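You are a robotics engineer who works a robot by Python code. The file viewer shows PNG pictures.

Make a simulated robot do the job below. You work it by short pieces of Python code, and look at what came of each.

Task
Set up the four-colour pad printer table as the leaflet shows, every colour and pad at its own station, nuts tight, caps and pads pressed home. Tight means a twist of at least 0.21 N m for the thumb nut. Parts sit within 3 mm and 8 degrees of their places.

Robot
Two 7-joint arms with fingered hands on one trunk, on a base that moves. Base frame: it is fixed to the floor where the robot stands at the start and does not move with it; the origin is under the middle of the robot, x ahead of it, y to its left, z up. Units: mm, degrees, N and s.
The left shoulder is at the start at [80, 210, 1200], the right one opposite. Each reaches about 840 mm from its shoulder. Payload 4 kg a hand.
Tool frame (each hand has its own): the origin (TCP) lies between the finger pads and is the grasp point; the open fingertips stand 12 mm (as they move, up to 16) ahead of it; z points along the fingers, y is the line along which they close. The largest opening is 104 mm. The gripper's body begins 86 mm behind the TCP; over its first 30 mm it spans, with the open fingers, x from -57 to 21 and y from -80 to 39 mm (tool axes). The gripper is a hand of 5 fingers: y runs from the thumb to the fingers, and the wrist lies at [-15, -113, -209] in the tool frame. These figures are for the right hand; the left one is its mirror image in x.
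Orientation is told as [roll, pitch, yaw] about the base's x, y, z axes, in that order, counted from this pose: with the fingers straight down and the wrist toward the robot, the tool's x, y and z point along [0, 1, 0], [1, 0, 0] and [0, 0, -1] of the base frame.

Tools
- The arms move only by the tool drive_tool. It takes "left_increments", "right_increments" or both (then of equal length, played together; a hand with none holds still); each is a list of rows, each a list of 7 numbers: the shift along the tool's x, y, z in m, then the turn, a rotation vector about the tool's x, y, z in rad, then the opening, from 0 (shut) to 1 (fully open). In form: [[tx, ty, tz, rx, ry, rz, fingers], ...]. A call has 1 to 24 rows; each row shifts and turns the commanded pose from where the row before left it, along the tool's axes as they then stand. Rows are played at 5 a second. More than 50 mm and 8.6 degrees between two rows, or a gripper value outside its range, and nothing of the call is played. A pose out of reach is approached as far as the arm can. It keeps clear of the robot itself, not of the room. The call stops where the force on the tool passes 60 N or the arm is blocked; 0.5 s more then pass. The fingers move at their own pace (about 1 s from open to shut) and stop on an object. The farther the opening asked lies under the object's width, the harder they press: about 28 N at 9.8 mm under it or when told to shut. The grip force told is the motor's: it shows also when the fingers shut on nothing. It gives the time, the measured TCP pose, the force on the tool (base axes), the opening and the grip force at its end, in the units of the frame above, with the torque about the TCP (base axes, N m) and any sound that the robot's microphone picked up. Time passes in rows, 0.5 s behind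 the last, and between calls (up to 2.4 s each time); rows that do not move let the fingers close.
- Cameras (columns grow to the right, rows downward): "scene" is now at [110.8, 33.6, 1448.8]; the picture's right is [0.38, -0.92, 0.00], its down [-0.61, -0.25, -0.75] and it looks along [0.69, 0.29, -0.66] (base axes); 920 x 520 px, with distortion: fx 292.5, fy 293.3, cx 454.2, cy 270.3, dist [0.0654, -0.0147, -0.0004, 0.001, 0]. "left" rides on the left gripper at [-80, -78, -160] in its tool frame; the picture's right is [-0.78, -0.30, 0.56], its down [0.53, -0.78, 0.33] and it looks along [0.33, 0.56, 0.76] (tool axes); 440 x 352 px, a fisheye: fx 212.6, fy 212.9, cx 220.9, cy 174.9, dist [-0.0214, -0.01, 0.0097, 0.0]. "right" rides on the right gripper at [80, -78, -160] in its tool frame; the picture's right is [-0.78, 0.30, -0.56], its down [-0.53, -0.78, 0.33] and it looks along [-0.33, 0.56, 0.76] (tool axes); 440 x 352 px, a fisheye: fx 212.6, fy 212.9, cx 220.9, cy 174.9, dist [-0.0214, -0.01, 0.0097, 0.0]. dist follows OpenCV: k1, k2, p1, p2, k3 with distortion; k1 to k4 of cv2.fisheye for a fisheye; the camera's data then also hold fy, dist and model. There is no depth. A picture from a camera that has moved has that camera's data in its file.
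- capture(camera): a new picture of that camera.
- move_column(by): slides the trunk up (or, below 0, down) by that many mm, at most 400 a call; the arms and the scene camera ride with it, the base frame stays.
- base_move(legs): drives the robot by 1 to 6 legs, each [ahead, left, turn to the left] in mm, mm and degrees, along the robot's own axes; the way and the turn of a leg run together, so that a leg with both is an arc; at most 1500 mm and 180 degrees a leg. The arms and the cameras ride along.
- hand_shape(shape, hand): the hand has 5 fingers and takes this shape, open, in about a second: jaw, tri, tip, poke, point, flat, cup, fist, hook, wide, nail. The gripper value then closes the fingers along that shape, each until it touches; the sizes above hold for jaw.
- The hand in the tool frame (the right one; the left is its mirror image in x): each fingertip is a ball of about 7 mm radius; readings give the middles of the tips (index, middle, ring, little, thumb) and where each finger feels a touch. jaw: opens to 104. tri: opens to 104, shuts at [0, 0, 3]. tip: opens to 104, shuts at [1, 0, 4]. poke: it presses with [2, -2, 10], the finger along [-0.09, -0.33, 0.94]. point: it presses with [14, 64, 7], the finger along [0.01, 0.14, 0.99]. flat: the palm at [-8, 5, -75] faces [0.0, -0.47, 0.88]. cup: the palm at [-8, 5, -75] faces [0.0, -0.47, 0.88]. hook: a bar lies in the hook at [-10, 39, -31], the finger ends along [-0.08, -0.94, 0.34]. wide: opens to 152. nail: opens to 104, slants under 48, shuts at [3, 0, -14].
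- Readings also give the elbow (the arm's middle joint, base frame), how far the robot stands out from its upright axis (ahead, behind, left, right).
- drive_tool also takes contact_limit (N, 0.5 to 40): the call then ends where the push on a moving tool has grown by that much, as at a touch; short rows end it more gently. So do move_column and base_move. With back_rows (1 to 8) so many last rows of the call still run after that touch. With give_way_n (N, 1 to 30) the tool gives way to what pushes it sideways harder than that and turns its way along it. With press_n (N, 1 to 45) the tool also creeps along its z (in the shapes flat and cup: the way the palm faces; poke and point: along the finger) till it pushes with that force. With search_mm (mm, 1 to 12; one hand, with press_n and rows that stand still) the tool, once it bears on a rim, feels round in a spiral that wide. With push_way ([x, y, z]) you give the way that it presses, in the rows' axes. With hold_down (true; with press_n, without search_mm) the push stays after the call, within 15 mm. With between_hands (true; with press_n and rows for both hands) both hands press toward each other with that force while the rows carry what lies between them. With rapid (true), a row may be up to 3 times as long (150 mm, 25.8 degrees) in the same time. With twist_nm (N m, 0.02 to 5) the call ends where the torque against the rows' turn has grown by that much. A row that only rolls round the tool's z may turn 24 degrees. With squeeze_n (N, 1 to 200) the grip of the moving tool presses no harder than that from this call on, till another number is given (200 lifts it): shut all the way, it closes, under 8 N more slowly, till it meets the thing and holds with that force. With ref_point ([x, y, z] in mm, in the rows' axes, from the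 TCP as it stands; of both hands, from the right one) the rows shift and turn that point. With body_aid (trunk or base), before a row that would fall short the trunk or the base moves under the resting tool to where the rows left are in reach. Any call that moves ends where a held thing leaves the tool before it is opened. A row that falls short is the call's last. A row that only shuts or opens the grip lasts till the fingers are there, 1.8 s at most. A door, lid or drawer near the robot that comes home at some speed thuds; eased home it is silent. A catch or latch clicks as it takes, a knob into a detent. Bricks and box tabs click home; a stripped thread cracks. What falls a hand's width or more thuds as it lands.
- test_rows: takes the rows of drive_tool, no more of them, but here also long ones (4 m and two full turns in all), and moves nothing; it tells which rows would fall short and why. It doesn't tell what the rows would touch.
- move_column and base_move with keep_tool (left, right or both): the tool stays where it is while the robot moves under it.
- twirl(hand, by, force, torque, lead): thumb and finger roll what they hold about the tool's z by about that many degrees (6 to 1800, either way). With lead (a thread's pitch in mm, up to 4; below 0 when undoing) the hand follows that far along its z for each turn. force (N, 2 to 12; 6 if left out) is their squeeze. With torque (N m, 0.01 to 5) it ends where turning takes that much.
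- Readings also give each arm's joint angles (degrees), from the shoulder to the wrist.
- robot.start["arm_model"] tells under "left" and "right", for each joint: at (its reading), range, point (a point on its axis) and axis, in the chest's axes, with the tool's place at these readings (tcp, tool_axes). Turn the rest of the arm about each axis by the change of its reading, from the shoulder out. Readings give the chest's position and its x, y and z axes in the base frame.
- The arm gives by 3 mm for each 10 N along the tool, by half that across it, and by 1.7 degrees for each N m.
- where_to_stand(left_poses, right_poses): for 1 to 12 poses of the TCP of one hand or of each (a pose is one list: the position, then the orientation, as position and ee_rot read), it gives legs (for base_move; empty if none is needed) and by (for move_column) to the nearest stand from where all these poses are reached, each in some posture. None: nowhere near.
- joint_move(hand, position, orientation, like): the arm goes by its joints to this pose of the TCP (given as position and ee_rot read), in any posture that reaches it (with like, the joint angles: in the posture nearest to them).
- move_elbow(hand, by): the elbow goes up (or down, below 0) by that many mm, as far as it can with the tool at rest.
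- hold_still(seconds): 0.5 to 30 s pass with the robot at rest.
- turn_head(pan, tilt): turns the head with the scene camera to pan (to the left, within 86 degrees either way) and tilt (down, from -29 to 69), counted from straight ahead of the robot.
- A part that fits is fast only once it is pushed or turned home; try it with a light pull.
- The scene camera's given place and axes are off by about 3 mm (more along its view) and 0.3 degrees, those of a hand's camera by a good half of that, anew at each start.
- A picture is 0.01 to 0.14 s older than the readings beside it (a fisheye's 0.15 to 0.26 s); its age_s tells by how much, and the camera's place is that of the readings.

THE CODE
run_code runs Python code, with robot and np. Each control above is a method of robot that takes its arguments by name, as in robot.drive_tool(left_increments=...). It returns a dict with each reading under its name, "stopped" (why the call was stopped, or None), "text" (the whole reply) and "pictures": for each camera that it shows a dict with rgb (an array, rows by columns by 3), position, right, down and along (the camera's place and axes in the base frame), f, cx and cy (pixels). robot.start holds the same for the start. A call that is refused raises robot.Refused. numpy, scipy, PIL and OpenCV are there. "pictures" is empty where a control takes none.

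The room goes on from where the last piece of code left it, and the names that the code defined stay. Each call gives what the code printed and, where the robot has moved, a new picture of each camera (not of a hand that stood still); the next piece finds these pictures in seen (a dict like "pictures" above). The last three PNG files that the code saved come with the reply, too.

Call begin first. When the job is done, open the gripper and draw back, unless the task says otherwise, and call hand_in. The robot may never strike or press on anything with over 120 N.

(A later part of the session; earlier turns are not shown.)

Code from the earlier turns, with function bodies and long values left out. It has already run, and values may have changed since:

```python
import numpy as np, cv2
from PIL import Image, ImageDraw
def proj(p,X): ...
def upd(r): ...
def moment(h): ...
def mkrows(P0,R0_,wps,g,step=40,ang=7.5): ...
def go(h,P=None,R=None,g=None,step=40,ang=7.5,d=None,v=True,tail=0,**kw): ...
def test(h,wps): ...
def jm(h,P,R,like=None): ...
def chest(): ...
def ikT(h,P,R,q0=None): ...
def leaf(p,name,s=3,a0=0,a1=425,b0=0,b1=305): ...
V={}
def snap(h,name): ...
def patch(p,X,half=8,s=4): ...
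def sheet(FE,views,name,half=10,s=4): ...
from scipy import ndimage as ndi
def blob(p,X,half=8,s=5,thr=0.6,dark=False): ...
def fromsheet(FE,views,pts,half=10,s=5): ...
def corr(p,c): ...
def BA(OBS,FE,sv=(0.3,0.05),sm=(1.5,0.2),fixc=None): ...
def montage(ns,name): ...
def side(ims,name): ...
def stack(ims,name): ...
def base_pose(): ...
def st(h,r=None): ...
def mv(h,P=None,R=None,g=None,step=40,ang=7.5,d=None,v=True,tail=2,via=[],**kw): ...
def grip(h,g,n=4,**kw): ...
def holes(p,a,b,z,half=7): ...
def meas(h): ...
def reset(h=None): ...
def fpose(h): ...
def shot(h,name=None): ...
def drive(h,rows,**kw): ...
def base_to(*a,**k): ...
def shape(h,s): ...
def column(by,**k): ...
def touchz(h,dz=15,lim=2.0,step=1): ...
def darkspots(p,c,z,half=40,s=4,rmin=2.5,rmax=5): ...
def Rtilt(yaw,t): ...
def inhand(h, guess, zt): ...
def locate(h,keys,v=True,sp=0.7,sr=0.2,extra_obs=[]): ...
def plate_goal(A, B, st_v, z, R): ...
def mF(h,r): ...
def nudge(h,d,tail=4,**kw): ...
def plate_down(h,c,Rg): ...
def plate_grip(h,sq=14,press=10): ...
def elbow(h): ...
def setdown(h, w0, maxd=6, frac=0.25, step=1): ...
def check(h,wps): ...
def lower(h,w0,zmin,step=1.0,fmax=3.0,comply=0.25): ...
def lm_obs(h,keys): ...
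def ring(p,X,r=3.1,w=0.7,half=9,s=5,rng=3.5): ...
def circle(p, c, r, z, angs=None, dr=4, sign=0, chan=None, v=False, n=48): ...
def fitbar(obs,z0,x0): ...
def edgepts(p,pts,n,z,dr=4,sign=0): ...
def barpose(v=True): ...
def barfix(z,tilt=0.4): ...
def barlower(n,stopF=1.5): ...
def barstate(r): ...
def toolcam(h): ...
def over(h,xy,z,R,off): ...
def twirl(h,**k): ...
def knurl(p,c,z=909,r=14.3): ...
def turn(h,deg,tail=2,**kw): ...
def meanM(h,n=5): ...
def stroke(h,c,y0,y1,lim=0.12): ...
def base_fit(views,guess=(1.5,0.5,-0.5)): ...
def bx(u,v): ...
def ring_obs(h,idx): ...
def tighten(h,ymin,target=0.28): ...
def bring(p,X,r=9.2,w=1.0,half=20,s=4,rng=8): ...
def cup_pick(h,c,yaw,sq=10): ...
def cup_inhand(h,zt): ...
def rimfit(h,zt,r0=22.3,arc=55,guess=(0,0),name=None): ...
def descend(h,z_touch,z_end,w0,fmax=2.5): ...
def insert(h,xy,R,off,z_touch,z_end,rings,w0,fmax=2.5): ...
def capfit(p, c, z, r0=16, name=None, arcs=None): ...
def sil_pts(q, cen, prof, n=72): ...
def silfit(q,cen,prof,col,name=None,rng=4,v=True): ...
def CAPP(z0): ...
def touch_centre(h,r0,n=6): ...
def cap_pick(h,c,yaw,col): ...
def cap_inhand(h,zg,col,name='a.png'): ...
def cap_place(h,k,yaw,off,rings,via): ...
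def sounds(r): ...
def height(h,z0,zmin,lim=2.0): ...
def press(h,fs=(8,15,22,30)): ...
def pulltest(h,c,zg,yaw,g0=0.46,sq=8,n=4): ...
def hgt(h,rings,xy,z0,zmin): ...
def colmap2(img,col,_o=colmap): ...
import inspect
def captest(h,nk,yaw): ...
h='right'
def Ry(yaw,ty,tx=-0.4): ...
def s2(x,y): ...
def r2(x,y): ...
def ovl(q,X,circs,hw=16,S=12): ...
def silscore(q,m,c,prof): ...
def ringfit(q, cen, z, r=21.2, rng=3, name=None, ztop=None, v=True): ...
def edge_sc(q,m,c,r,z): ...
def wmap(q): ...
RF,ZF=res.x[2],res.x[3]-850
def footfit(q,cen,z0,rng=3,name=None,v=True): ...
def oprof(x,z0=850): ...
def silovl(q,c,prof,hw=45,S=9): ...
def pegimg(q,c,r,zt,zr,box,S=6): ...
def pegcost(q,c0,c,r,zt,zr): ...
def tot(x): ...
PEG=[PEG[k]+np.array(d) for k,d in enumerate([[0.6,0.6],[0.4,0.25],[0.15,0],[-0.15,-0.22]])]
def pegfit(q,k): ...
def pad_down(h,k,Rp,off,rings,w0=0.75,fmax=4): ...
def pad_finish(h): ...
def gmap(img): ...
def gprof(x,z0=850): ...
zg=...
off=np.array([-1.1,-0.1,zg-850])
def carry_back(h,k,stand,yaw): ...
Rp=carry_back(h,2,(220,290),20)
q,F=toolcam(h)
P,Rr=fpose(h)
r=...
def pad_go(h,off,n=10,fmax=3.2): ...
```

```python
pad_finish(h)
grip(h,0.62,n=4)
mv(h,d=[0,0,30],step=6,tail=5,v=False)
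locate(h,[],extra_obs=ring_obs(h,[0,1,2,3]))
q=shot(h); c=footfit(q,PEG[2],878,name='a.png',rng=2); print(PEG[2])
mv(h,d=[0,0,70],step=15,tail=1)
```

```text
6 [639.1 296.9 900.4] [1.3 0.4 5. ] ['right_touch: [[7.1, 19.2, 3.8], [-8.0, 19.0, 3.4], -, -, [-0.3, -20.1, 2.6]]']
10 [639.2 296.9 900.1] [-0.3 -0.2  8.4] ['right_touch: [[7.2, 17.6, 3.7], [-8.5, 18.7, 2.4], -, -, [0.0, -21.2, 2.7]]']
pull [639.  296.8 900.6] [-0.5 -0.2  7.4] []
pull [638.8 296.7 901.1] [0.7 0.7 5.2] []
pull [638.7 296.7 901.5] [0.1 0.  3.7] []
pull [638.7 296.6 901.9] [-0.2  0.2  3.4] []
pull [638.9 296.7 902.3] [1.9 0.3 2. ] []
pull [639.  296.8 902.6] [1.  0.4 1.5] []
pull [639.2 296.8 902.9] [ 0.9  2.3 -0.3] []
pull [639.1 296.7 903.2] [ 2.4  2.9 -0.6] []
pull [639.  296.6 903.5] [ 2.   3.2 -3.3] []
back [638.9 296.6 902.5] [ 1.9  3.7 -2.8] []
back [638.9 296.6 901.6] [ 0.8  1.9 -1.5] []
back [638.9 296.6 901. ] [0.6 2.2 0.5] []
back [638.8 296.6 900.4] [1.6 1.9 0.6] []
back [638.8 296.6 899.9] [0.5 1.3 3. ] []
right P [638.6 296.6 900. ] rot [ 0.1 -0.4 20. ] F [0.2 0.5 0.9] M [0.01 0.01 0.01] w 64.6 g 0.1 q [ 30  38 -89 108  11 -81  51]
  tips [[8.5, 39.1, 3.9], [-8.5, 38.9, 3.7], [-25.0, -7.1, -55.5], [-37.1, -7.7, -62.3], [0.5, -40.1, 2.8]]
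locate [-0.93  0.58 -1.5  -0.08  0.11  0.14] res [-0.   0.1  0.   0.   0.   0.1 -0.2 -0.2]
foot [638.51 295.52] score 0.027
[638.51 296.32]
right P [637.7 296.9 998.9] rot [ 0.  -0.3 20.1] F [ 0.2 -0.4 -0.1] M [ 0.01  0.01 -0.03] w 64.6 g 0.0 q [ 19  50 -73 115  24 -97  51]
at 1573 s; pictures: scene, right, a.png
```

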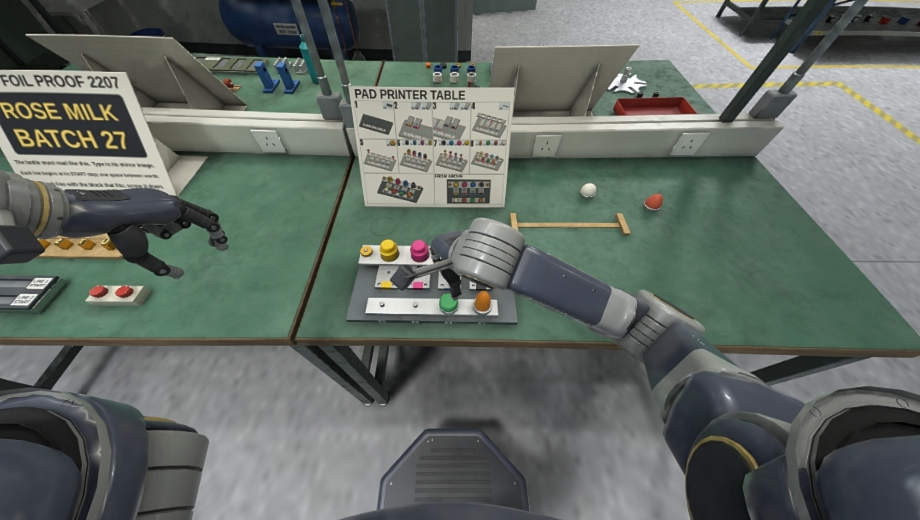

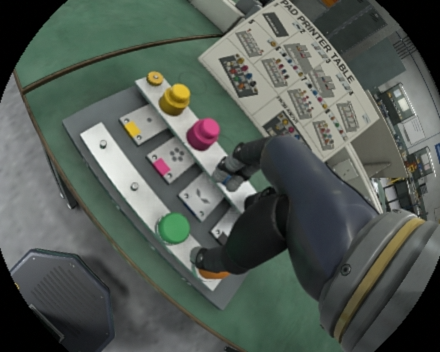

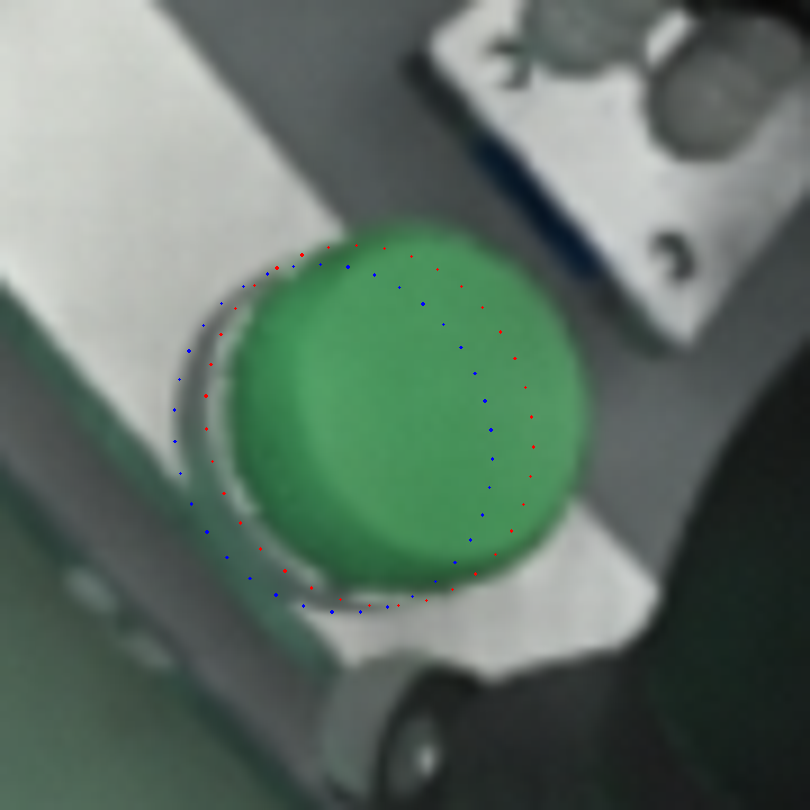

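```python
mv(h,[690,190,1040],Rtilt(15,-.4),via=[([642,296,1020],Rtilt(20,-.4))],step=30,tail=1,v=False)
r=base_to(400,-50); print(r['stopped']); st(h); print(elbow(h),elbow('left'))
views=[([975,-205,940],15),([1085,-215,945],10),([992,-295,945],12)]
for i,(P,y) in enumerate(views):
    if not check(h,[(P,Rtilt(y,-.4))]): break
    mv(h,P,Rtilt(y,-.4),step=25,tail=5,v=False,g=0.64)
    shot(h,'rp%d'%i)
names=['gp0','gp1','rp0','rp1','rp2']
CS=[footfit(V[n],(992,-296),850,rng=5) for n in names]
ims=[ovl(V[n],[*c_,875],[(*c_,RF,860,(255,255,0))],hw=35,S=7) for n,c_ in zip(names,CS)]
ims.append(ims[-1]*0)
Image.fromarray(np.vstack([np.hstack(ims[:3]),np.hstack(ims[3:])])).save('b.png')
CW=[footfit(V[n],(1046,-121),850,rng=5) for n in names]
ims=[ovl(V[n],[*c_,875],[(*c_,RF,860,(255,0,0))],hw=35,S=7) for n,c_ in zip(names,CW)]
ims.append(ims[-1]*0)
Image.fromarray(np.vstack([np.hstack(ims[:3]),np.hstack(ims[3:])])).save('a.png')
```

```text
base [ 397.2  -53.4 1253.5] [395.2 -54.2   0.7] None
None
right P [ 864.7 -146.6 1039. ] rot [ 0.2 -0.3 14.9] F [-0.3  0.7 -0.1] M [-0.03 -0.03 -0.04] w 64.6 g 0.0 q [ 35  53 -63 116  35 -98  37]
[ 662. -412. 1067.] [ 382.  441. 1293.]
foot [ 990.2 -294.4] score 0.071
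foot [ 991.6 -294.8] score 0.081
foot [ 996.8 -298. ] score -0.001
foot [ 990.4 -294.4] score 0.069
foot [ 990.6 -294.2] score 0.063
foot [1047.  -123.2] score 0.156
foot [1047.6 -123.4] score 0.147
foot [1048.4 -124. ] score 0.108
foot [1047.4 -122.8] score 0.153
foot [1048.  -122.6] score 0.122
at 1585 s; pictures: scene, right, left, b.png, a.png
```

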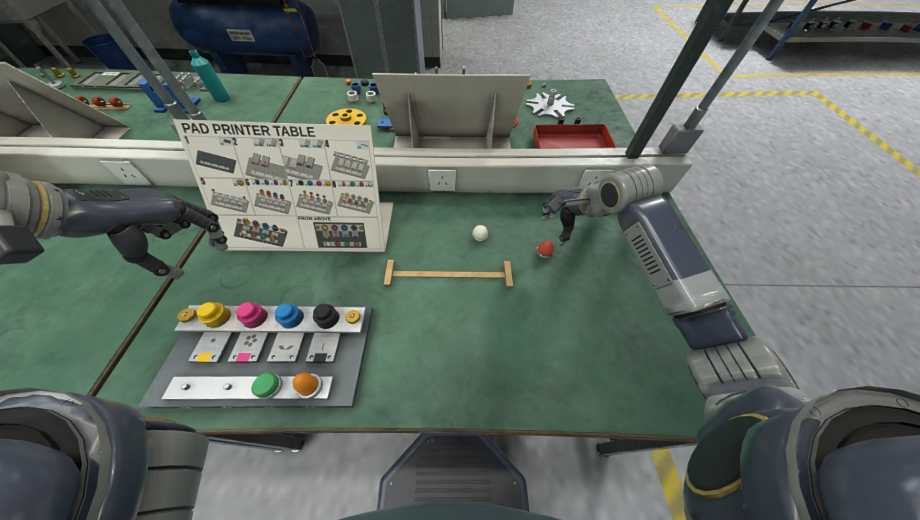

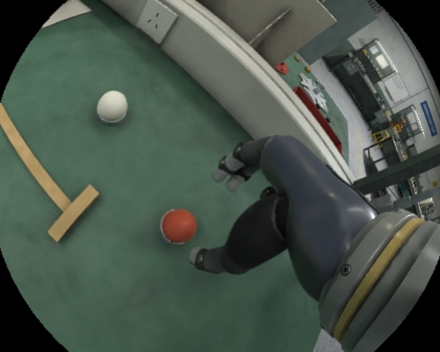

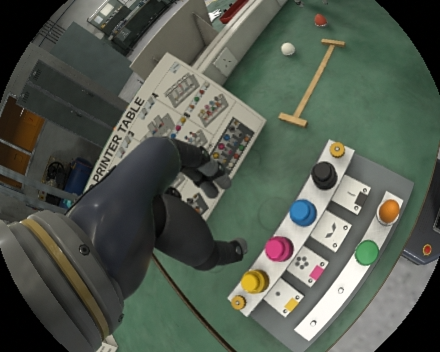

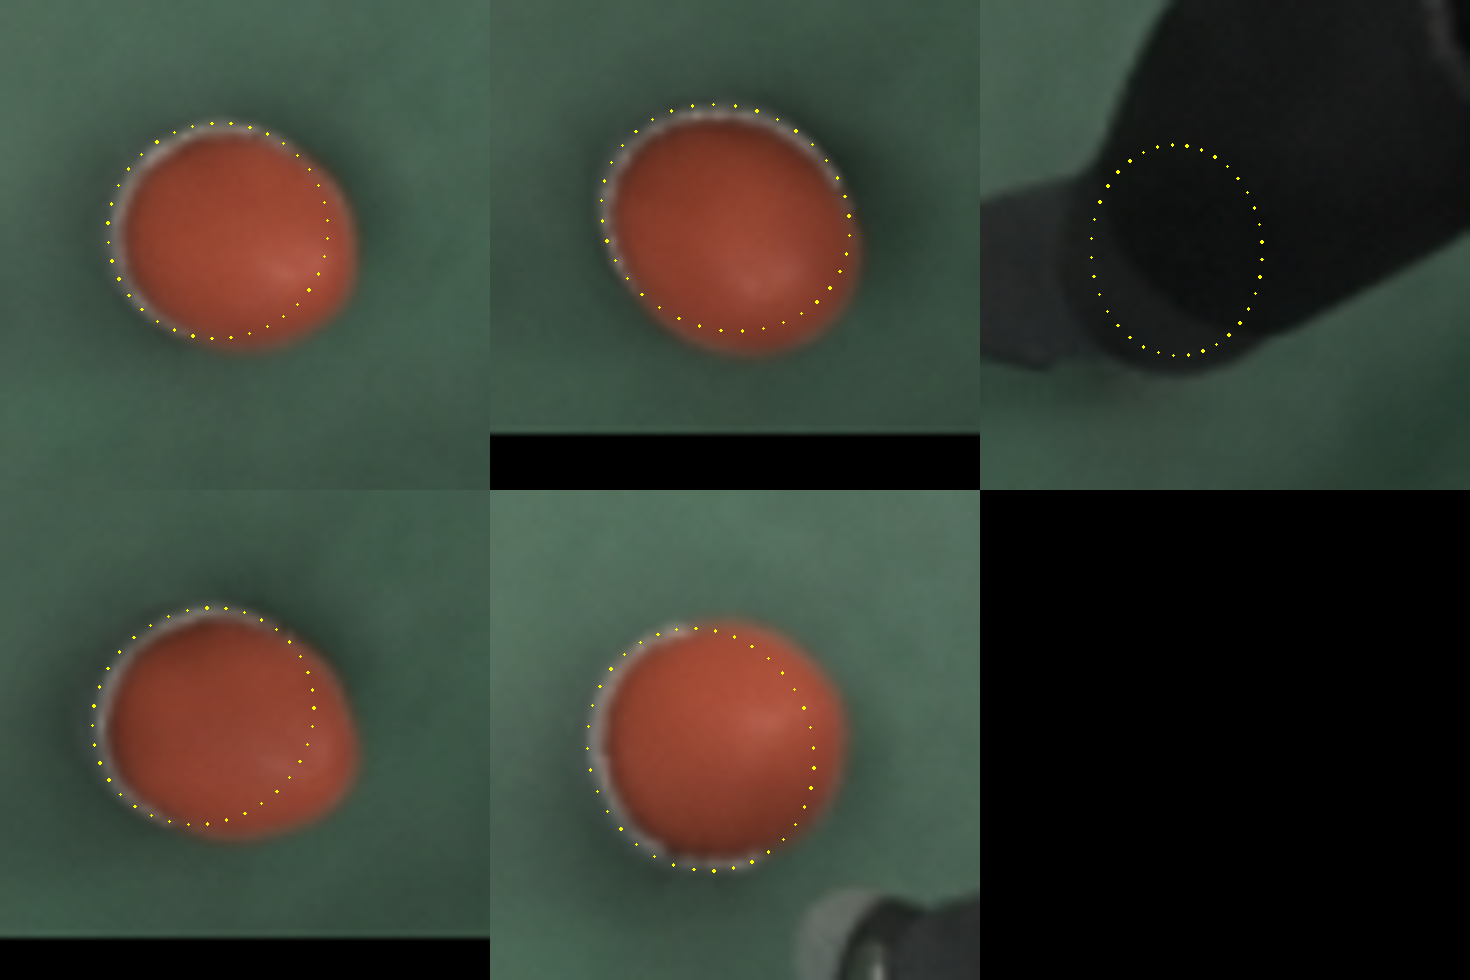

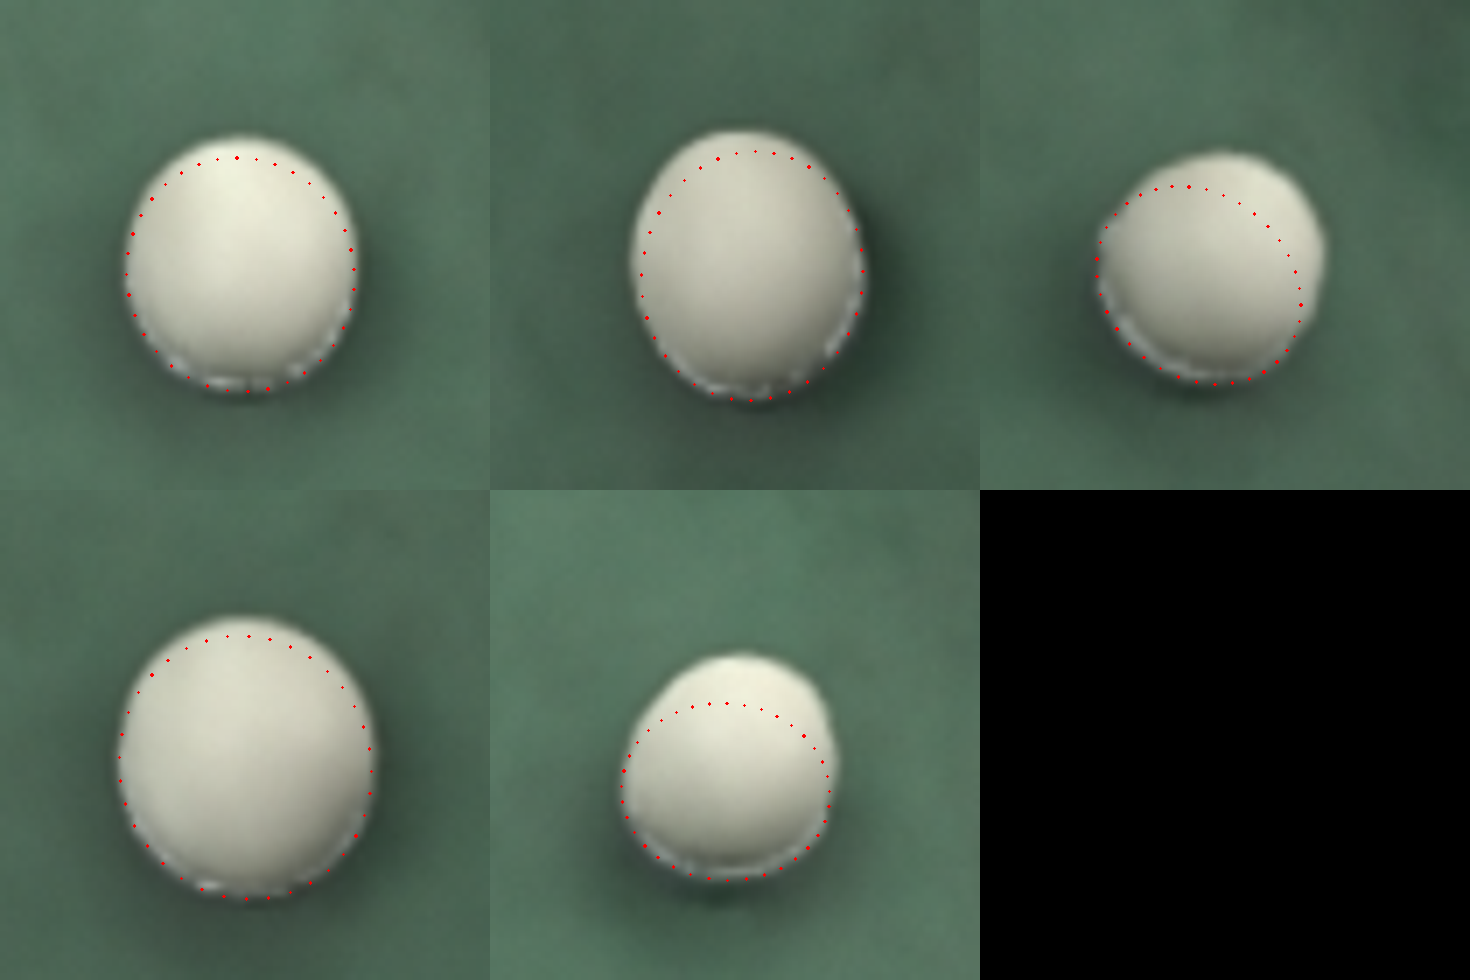

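```python
def hullprof(items,mapf,thr):
    out=[]
    for z in range(862,912,3):
        rs=[]
        for q_,c_ in items:
            m=mapf(q_['rgb']); a=np.radians(np.arange(0,360,6.)); U=np.c_[np.cos(a),np.sin(a)]; best=0
            for r_ in np.arange(0.5,24,0.25):
                w=proj(q_,np.c_[c_+r_*U,np.full(len(a),z)])
                if ndi.map_coordinates(m,[w[:,1],w[:,0]],order=1).min()<thr: break
                best=r_
            rs.append(best)
        out.append((z,min(rs),rs))
    return out
rmap=lambda im: (im[...,0].astype(float)-im[...,1])/(im.astype(float).sum(2)+30)
for o in hullprof([(V[n],c_) for n,c_ in zip(names,CS) if n!='rp0'],rmap,0.07): print(o[0],o[1],np.array(o[2]))
wm=lambda im: im[...,0].astype(float)
for o in hullprof([(V[n],c_) for n,c_ in zip(names,CW)],wm,105): print(o[0],o[1],np.array(o[2]))
```

```text
862 19.75 [19.75 20.   20.   19.75]
865 20.5 [20.75 20.5  20.75 20.5 ]
868 20.25 [20.75 20.5  20.75 20.25]
871 20.0 [20.75 20.25 20.75 20.  ]
874 19.75 [20.25 20.25 20.25 19.75]
877 19.25 [19.25 19.25 19.25 19.25]
880 17.75 [17.75 18.   17.75 18.  ]
883 16.5 [16.5  16.75 16.5  16.5 ]
886 15.0 [15.   15.25 15.   15.  ]
889 13.25 [13.5  14.   13.25 13.25]
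892 11.5 [11.75 12.75 11.5  11.75]
895 9.5 [10.25 11.25  9.5  10.25]
898 7.25 [ 8.5  10.    7.25  8.5 ]
901 5.0 [6.75 8.75 5.   6.75]
904 3.0 [5.25 7.25 3.   5.25]
907 0.75 [3.5  6.   0.75 3.5 ]
910 0 [1.75 4.75 0.   1.75]
862 16.0 [18.75 17.   16.   18.25 16.5 ]
865 17.5 [19.5  17.75 17.5  18.5  18.5 ]
868 18.5 [20.25 18.5  19.   18.75 20.5 ]
871 19.0 [21.  19.5 20.5 19.  21.5]
874 19.25 [20.5  20.   19.75 19.25 20.25]
877 18.75 [19.25 18.75 19.   19.25 19.25]
880 17.5 [18.   17.5  17.75 18.25 18.  ]
883 15.75 [16.75 16.25 15.75 17.25 16.  ]
886 13.25 [15.5  15.   13.5  16.25 13.25]
889 10.5 [14.25 13.75 11.   15.25 10.5 ]
892 7.75 [13.   12.25  8.5  14.    7.75]
895 5.0 [11.75 10.75  6.   13.    5.  ]
898 2.25 [10.5   9.5   3.25 12.    2.25]
901 0 [ 9.25  8.    0.75 11.    0.  ]
904 0 [ 8.    6.75  0.   10.    0.  ]
907 0 [6.5  5.25 0.   8.75 0.  ]
910 0 [5.25 4.   0.   7.75 0.  ]
at 1585 s; pictures: none, as the robot has not moved
```

```python
RPROF=lambda z0:[(20,z0+10),(20,z0+25),(17.5,z0+30),(13,z0+39),(9,z0+44),(4,z0+47)]
def pad_pick(h,c,yaw,prof,col):
    Rp=Rtilt(yaw,-.4)
    mv(h,[c[0],c[1],905],Rp,g=0.64,via=[([c[0],c[1],935],Rp)],step=12,tail=5,v=False)
    c=footfit(shot(h),c,850)
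    r=mv(h,[c[0],c[1],872.6],Rp,step=5,contact_limit=3,tail=3)
    if r['stopped']: return None,None
    zg=fpose(h)[0][2]
    q0,F=toolcam(h); c0=footfit(q0,(0,0),850-zg)
    grip(h,0.1,n=5,squeeze_n=12)
    r=mv(h,d=[0,0,30],step=5,tail=5)
    q,F=toolcam(h); c=footfit(q,(0,0),850-zg,name='a.png'); off=np.array([c[0],-c[1],zg-850]); print(off); tc=touch_centre(h,20,5)
    cs=silfit(q,c,prof(850-zg),col,rng=2)
    Image.fromarray(np.hstack([silovl(q_,c_,prof(850-zg),hw=40,S=8) for q_,c_ in ((q0,c0),(q,c))])).save('b.png')
    return zg,off
zg,off=pad_pick(h,(990.5,-294.3),12,RPROF,'red')
```

```text
foot [ 991.3 -294.7] score 0.058
right P [ 990.8 -294.5  872.4] rot [-0.1 -0.5 12.1] F [ 0.2 -0.2  0.2] M [-0.01 -0.01 -0.01] w 66.4 g 0.1 q [ 49  43 -66  78  36 -59   4]
foot [-0.4 -1.2] score 0.070
right P [ 990.9 -294.8  872.4] rot [-0.1 -0.5 12.2] F [0.2 0.  0.2] M [-0.01 -0.01  0.02] w 32.0 g 10.9 q [ 49  43 -66  78  37 -59   4]
  | right_touch: [[8.7, 17.6, 5.3], [-8.5, 18.2, 4.1], -, -, [-0.4, -20.4, 2.8]]
  tips [[9.0, 23.0, 4.2], [-9.5, 22.8, 3.9], [-25.6, -5.0, -65.0], [-36.7, -5.0, -71.0], [0.3, -25.7, 3.1]]
right P [ 990.9 -294.7  902.2] rot [-0.1 -0.5 12.3] F [ 0.  -0.1 -0.7] M [-0.03  0.02  0.  ] w 32.7 g 11.7 q [ 49  46 -65  81  38 -63   5]
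  | right_touch: [[7.4, 17.7, 3.9], [-8.3, 18.0, 5.2], -, -, [0.6, -21.3, 2.8]]
foot [-0.8  0.2] score 0.061
[-0.8  -0.2  22.36]
touch centre [-0.72 -0.88  3.87] 5
sil [-1.55  0.2 ] score 0.119
at 1596 s; pictures: scene, right, a.png, b.png
```

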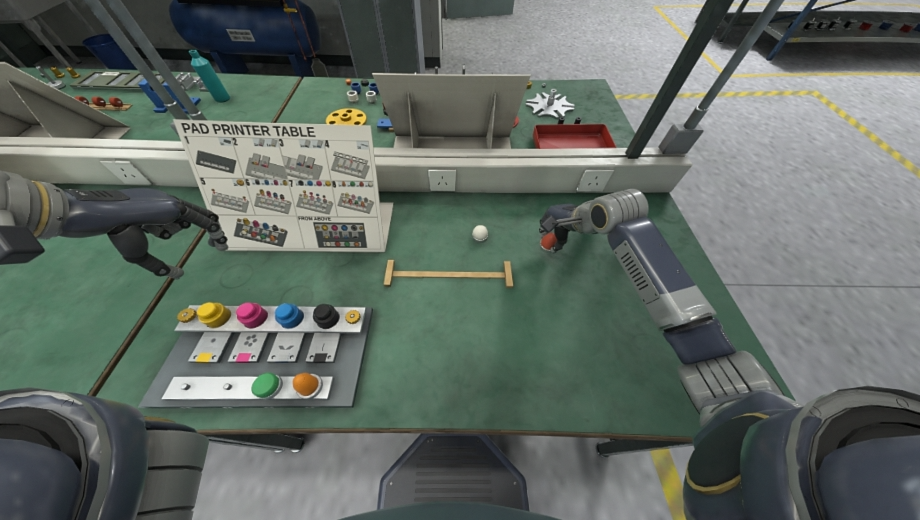

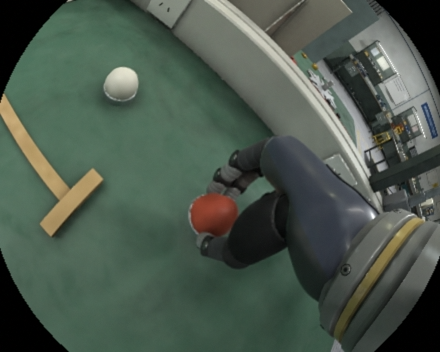

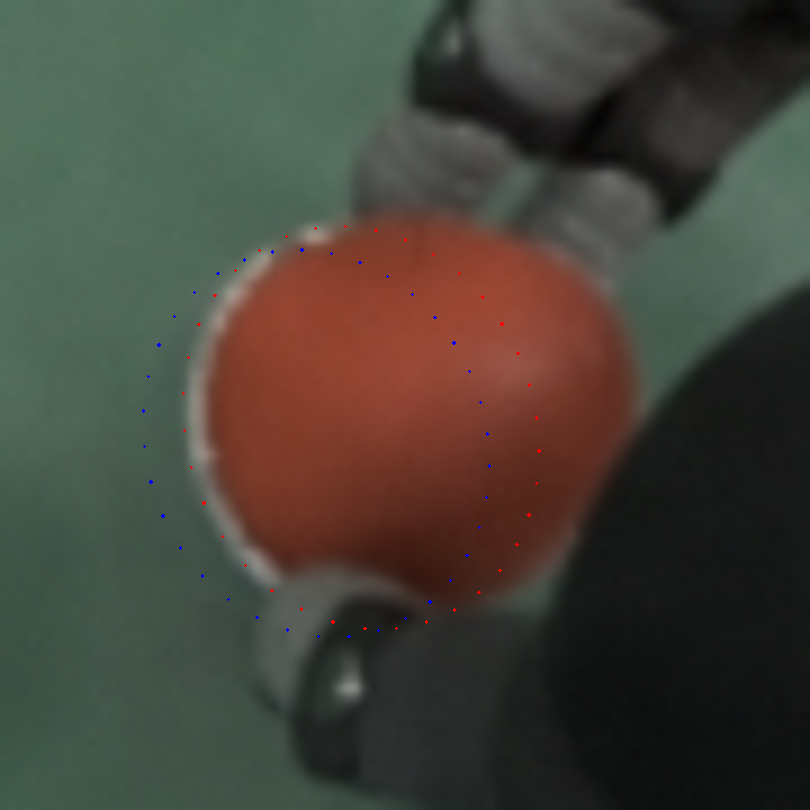

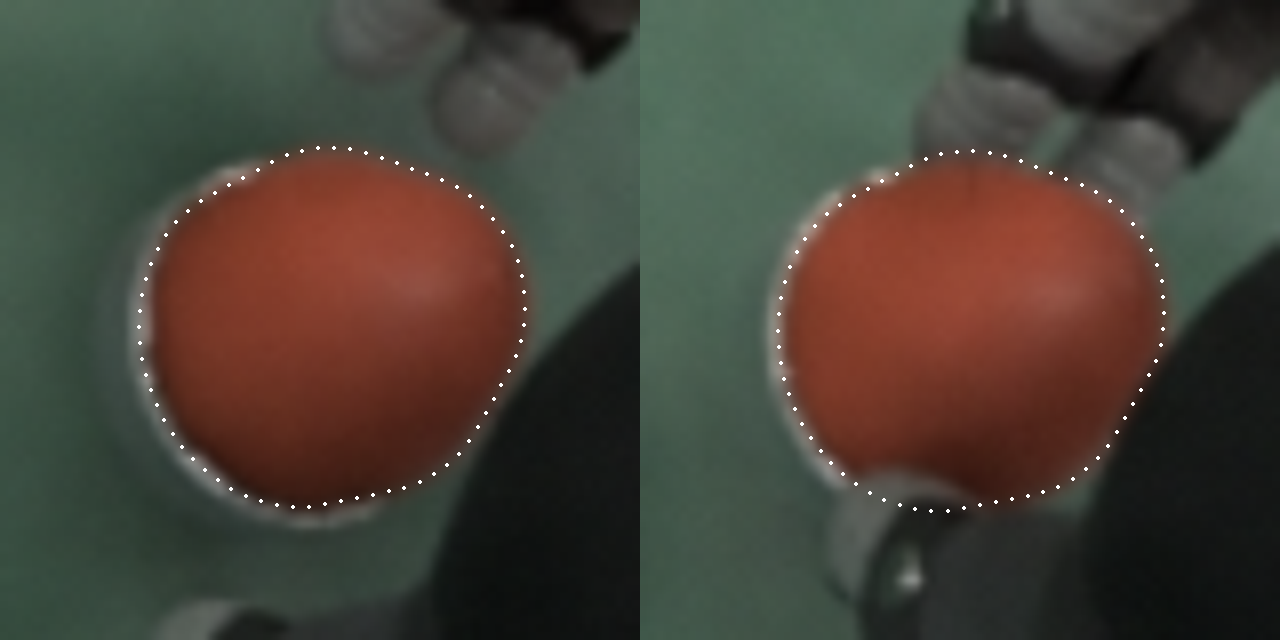

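```python
off=np.array([-0.8,-0.8,zg-850])
Rp=carry_back(h,1,(220,340),20)
locate(h,[],extra_obs=ring_obs(h,[0,1,2]))
locate(h,[],extra_obs=ring_obs(h,[0,1,2]))
q=shot(h); print([pegfit(q,k) for k in (0,1)])
Image.fromarray(q['rgb']).resize((1320,1056),Image.BICUBIC).save('a.png'); touch_centre(h,20,4)
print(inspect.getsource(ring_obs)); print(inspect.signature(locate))
```

```text
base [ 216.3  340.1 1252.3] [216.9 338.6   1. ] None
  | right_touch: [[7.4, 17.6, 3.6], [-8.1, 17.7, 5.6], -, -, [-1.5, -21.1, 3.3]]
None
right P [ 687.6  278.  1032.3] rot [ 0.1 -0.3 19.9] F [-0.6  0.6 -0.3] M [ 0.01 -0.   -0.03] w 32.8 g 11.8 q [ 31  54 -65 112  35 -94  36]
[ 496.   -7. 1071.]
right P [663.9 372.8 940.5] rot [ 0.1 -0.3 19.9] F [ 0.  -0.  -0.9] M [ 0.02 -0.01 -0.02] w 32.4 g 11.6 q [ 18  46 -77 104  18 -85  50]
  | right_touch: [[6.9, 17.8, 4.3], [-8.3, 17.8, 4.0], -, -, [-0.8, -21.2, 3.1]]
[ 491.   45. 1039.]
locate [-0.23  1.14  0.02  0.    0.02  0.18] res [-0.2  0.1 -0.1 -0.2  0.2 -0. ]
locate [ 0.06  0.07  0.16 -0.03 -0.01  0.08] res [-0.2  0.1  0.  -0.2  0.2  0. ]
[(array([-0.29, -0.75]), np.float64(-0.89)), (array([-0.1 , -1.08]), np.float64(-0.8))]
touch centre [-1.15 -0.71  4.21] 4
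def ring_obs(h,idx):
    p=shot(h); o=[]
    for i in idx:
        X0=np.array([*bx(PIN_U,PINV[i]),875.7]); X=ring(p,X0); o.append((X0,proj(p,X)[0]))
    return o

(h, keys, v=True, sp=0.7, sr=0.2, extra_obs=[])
at 1608 s; pictures: scene, right, left, a.png
```

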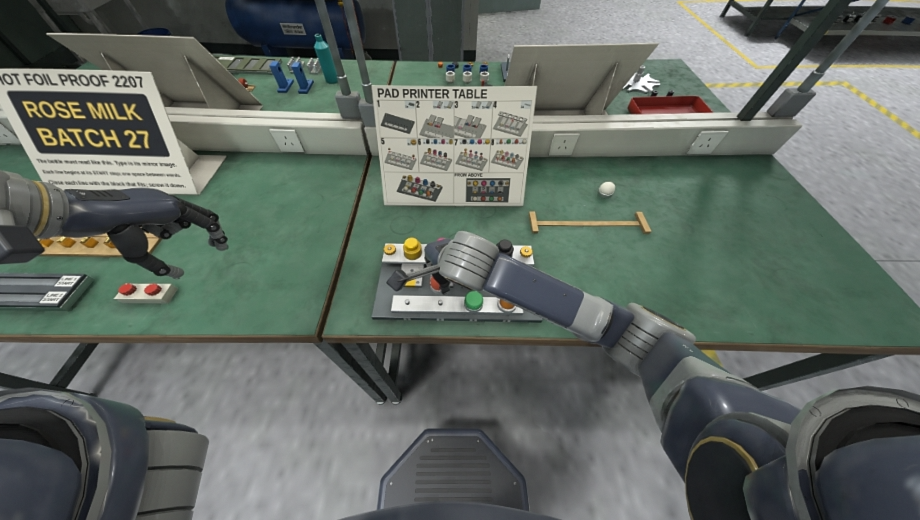

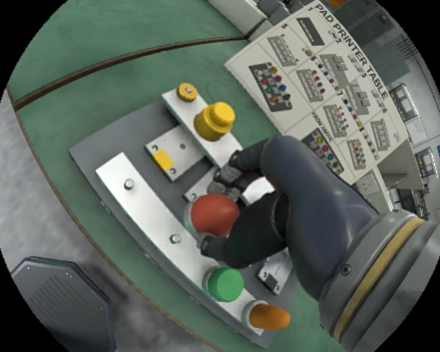

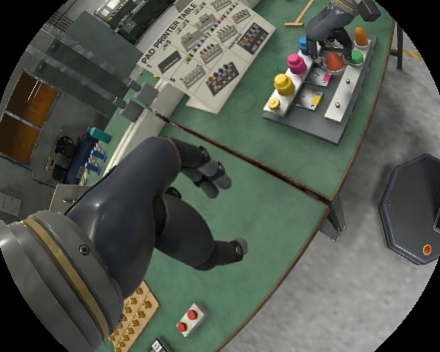

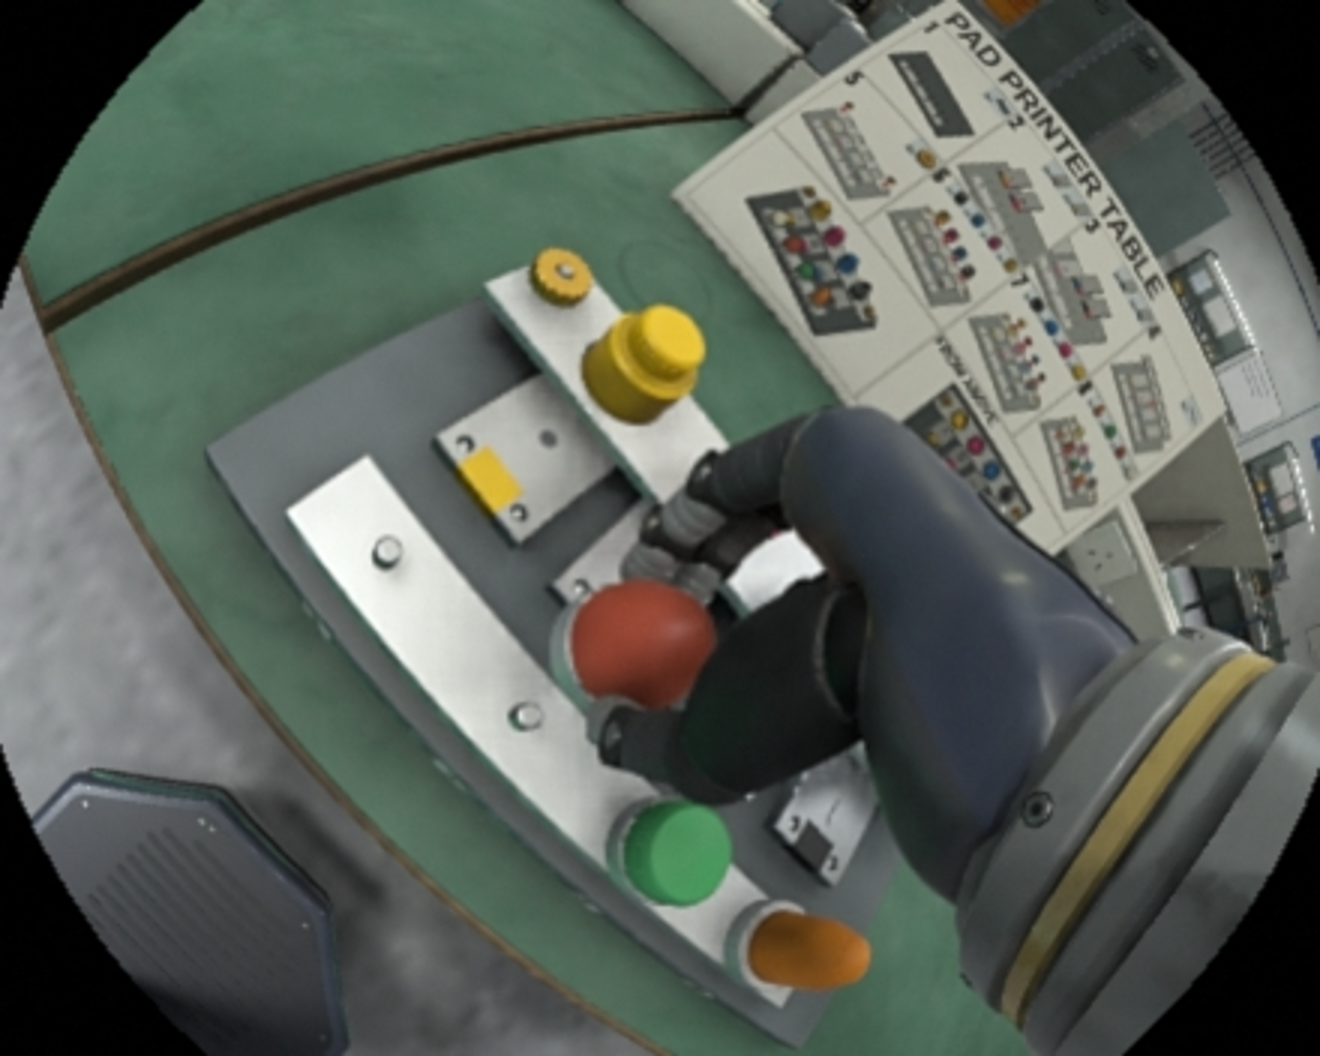

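```python
def peg_obs(h,ks):
    p=shot(h); o=[]
    for k in ks:
        d,s=pegfit(p,k)
        if s<-0.7: o.append((np.array([*PEG[k],884.]),proj(p,np.array([*(PEG[k]+d),884.]))[0]))
        else: print('peg',k,'weak',s)
    return o
locate(h,[],extra_obs=ring_obs(h,[0,1])+peg_obs(h,[0,1]))
locate(h,[],extra_obs=ring_obs(h,[0,1])+peg_obs(h,[0,1]))
def pad_down2(h,k,Rp,off,obs,n=17,fmax=3.2):
    zt=888.0+off[2]; xy=PEG[k]
    mv(h,over(h,xy,zt+7,Rp,off),Rp,step=8,tail=4,v=False)
    locate(h,[],extra_obs=obs())
    mv(h,over(h,xy,zt+2.5,Rp,off),Rp,step=2,tail=3,v=False)
    locate(h,[],extra_obs=obs()); P,Rr=fpose(h); e=xy-(P+Rr@off)[:2]; print('err',e.round(2),P.round(1))
    nudge(h,[e[0]*.7,e[1]*.7,0],tail=0)
    return pad_go(h,off,n,fmax)
off=np.array([-0.9,-0.8,zg-850])
print(pad_down2(h,1,Rp,off,lambda: ring_obs(h,[0,1])+peg_obs(h,[0])))
```

```text
locate [ 0.35  0.7  -0.73 -0.03  0.02 -0.17] res [-0.1  0.3  0.2  0.1  0.  -0.2 -0.1 -0.2]
locate [ 0.13  0.09 -0.37 -0.06  0.02 -0.09] res [-0.1  0.2  0.2  0.1 -0.  -0.1 -0.1 -0.1]
locate [-0.53  2.27 -0.62 -0.05  0.13  0.05] res [-0.1  0.4 -0.  -0.  -0.  -0.2]
locate [-0.57  0.2  -0.64 -0.08  0.11  0.03] res [-0.1  0.3  0.  -0.  -0.  -0.1]
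err [ 0.7  -0.02] [639.1 374.1 912.2]
0.2 [-0.3 -0.2 -1.2] []
-0.7 [-0.1  0.1 -0.2] []
-1.5 [-0.7  0.  -0.7] []
-2.5 [ 0.3  0.1 -0.3] []
-3.4 [-1.6 -0.1 -0.1] []
-4.4 [-0.1  0.3 -0.3] []
-5.3 [-0.4  0.3 -0.1] []
-6.3 [-0.4  0.3 -0.9] []
-7.3 [-0.1  0.4 -1.1] []
-8.2 [-0.1 -0.2 -0.8] []
-9.3 [-0.2  0.4 -0.4] []
-10.2 [-0.2  0.4  0.4] []
-11.1 [ 0.2 -0.4  3.8] ['heard: snap']
True
at 1621 s; pictures: scene, right
```

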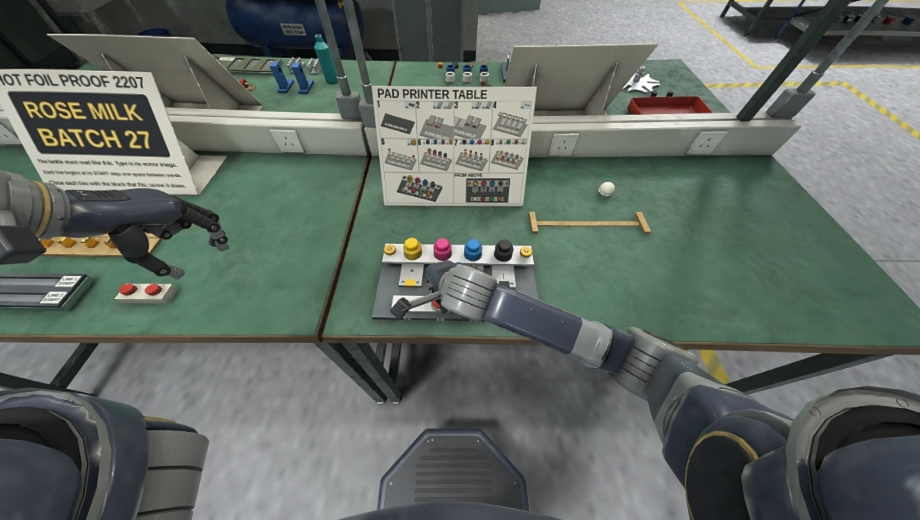

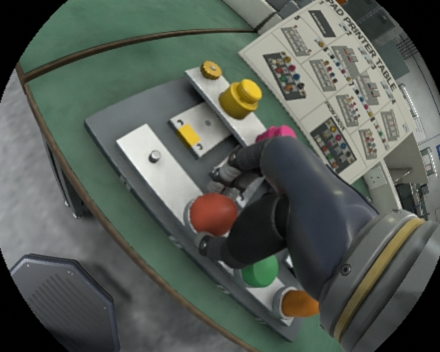

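```python
pad_finish(h)
grip(h,0.62,n=4)
mv(h,d=[0,0,30],step=6,tail=5,v=False)
locate(h,[],extra_obs=ring_obs(h,[0,1])+peg_obs(h,[0]))
q=shot(h); c=silfit(q,PEG[1],RPROF(878),'red',name='a.png',rng=2); print(PEG[1])
mv(h,d=[0,0,70],step=15,tail=1)
```

```text
6 [639.4 372.  900.5] [-0.5 -0.2  4.7] ['right_touch: [[8.3, 17.6, 3.9], [-7.2, 18.5, 6.3], -, -, [-0.9, -21.3, 3.1]]']
10 [639.8 372.2 900.1] [-0.4 -0.3  8.3] ['right_touch: [[7.5, 16.5, 3.5], [-6.8, 17.1, 6.4], -, -, [-0.1, -21.2, 2.7]]']
pull [639.8 372.3 900.5] [-0.4 -0.3  6. ] []
pull [640.1 372.4 901. ] [-0.7  0.2  6. ] []
pull [640.1 372.6 901.6] [0.2 0.  3.9] []
pull [640.1 372.7 902.1] [0.1 0.4 1.9] []
pull [640.2 372.7 902.6] [-1.9  0.  -0.1] []
pull [640.2 372.7 903. ] [-1.3  0.5 -1.3] []
pull [640.2 372.7 903.4] [-0.9  0.2 -1.4] []
pull [640.2 372.8 903.6] [-0.6 -0.  -5.3] []
back [640.3 372.9 902.4] [-0.9 -0.2 -2.9] []
back [640.3 372.9 901.5] [-0.6  0.2 -2.4] []
back [640.3 373.  900.7] [-0.5  0.4  0.3] []
back [640.4 373.  900.2] [-0.5  0.2  1.8] []
right P [640.3 372.9 900.2] rot [-0.1 -0.6 20.2] F [-0.   0.1  0.8] M [-0.05  0.01  0.02] w 65.4 g 0.0 q [ 23  39 -85 104  10 -81  51]
  tips [[7.4, 39.7, 4.4], [-9.6, 40.4, 4.2], [-24.9, -6.8, -56.4], [-35.9, -7.9, -61.9], [-0.7, -40.8, 2.7]]
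locate [-0.71  2.02 -0.89 -0.03  0.19  0.08] res [-0.2  0.2 -0.1 -0.   0.1 -0.2]
sil [640.19 372.22] score 0.132
[639.44 372.97]
right P [ 639.9  372.5 1001. ] rot [ 0.  -0.6 20.3] F [0.  0.4 0.2] M [ 0.01 -0.04 -0.04] w 65.4 g 0.1 q [ 14  50 -70 111  22 -97  51]
at 1640 s; pictures: scene, right, a.png
```

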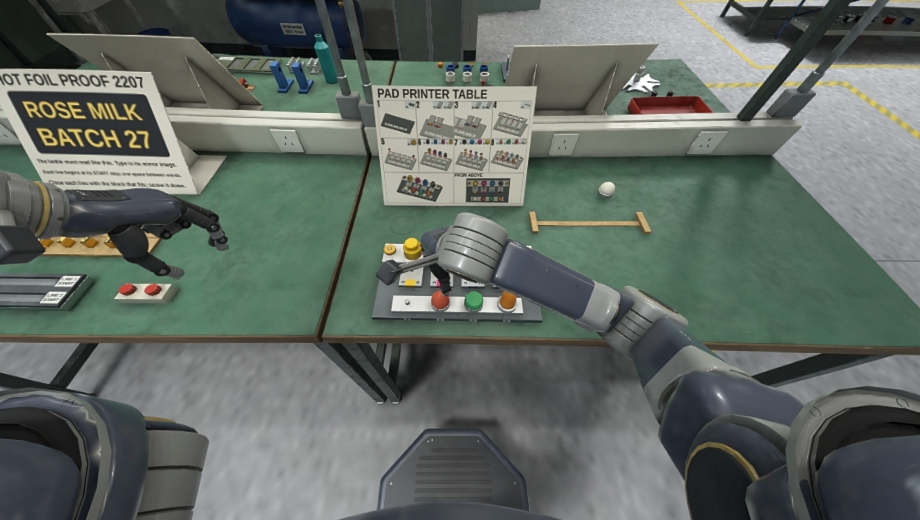

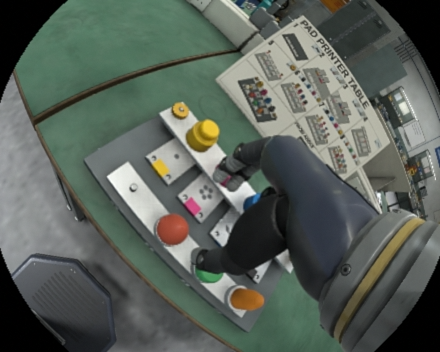

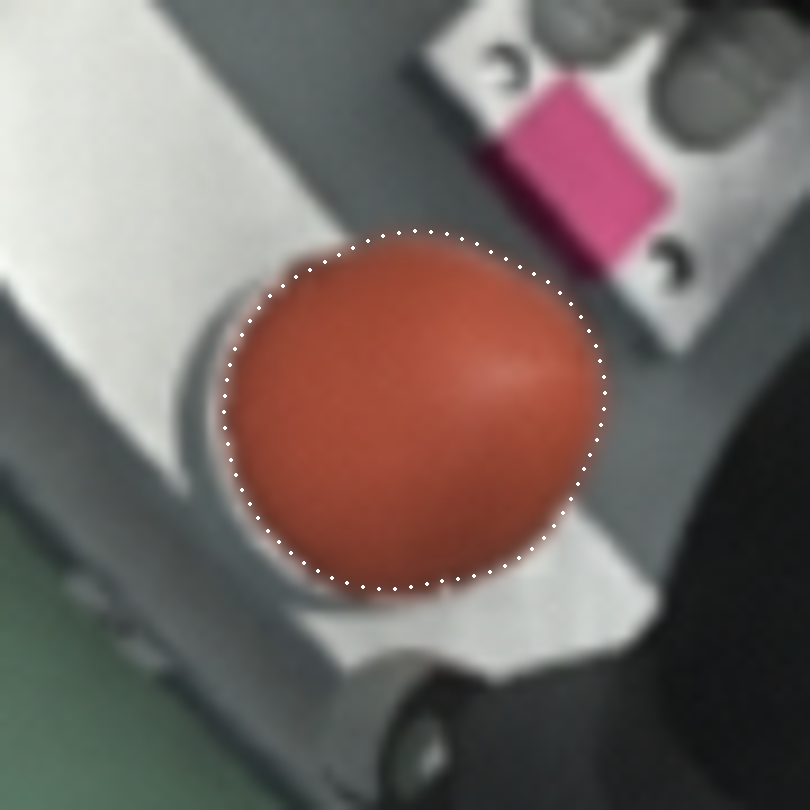

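```python
mv(h,[690,250,1040],Rtilt(15,-.4),via=[([642,372,1020],Rtilt(20,-.4))],step=30,tail=1,v=False)
r=base_to(400,30); print(r['stopped']); st(h); print(elbow(h),elbow('left'))
WPROF=lambda z0:[(20,z0+10),(20,z0+24),(17.5,z0+30),(13,z0+36),(7,z0+40)]
if check(h,[([1047.5,-123,945],Rtilt(15,-.4)),([1047.5,-123,872],Rtilt(15,-.4))]):
    mv(h,[1047.5,-123,945],Rtilt(15,-.4),step=25,tail=5,v=False,g=0.64)
    c=footfit(shot(h),(1047.5,-123),850,rng=6,name='a.png')
```

```text
base [ 398.8   35.6 1252.2] [399.2  33.1   0.4] None
None
right P [ 871.6  -55.2 1039.2] rot [ 0.1 -0.3 14.7] F [-0.6  0.   0.9] M [0.02 0.   0.  ] w 65.4 g 0.0 q [ 33  53 -62 114  34 -98  36]
[ 665. -315. 1065.] [ 386.  529. 1294.]
foot [1047.9 -122.8] score 0.105
at 1648 s; pictures: scene, right, left, a.png
```

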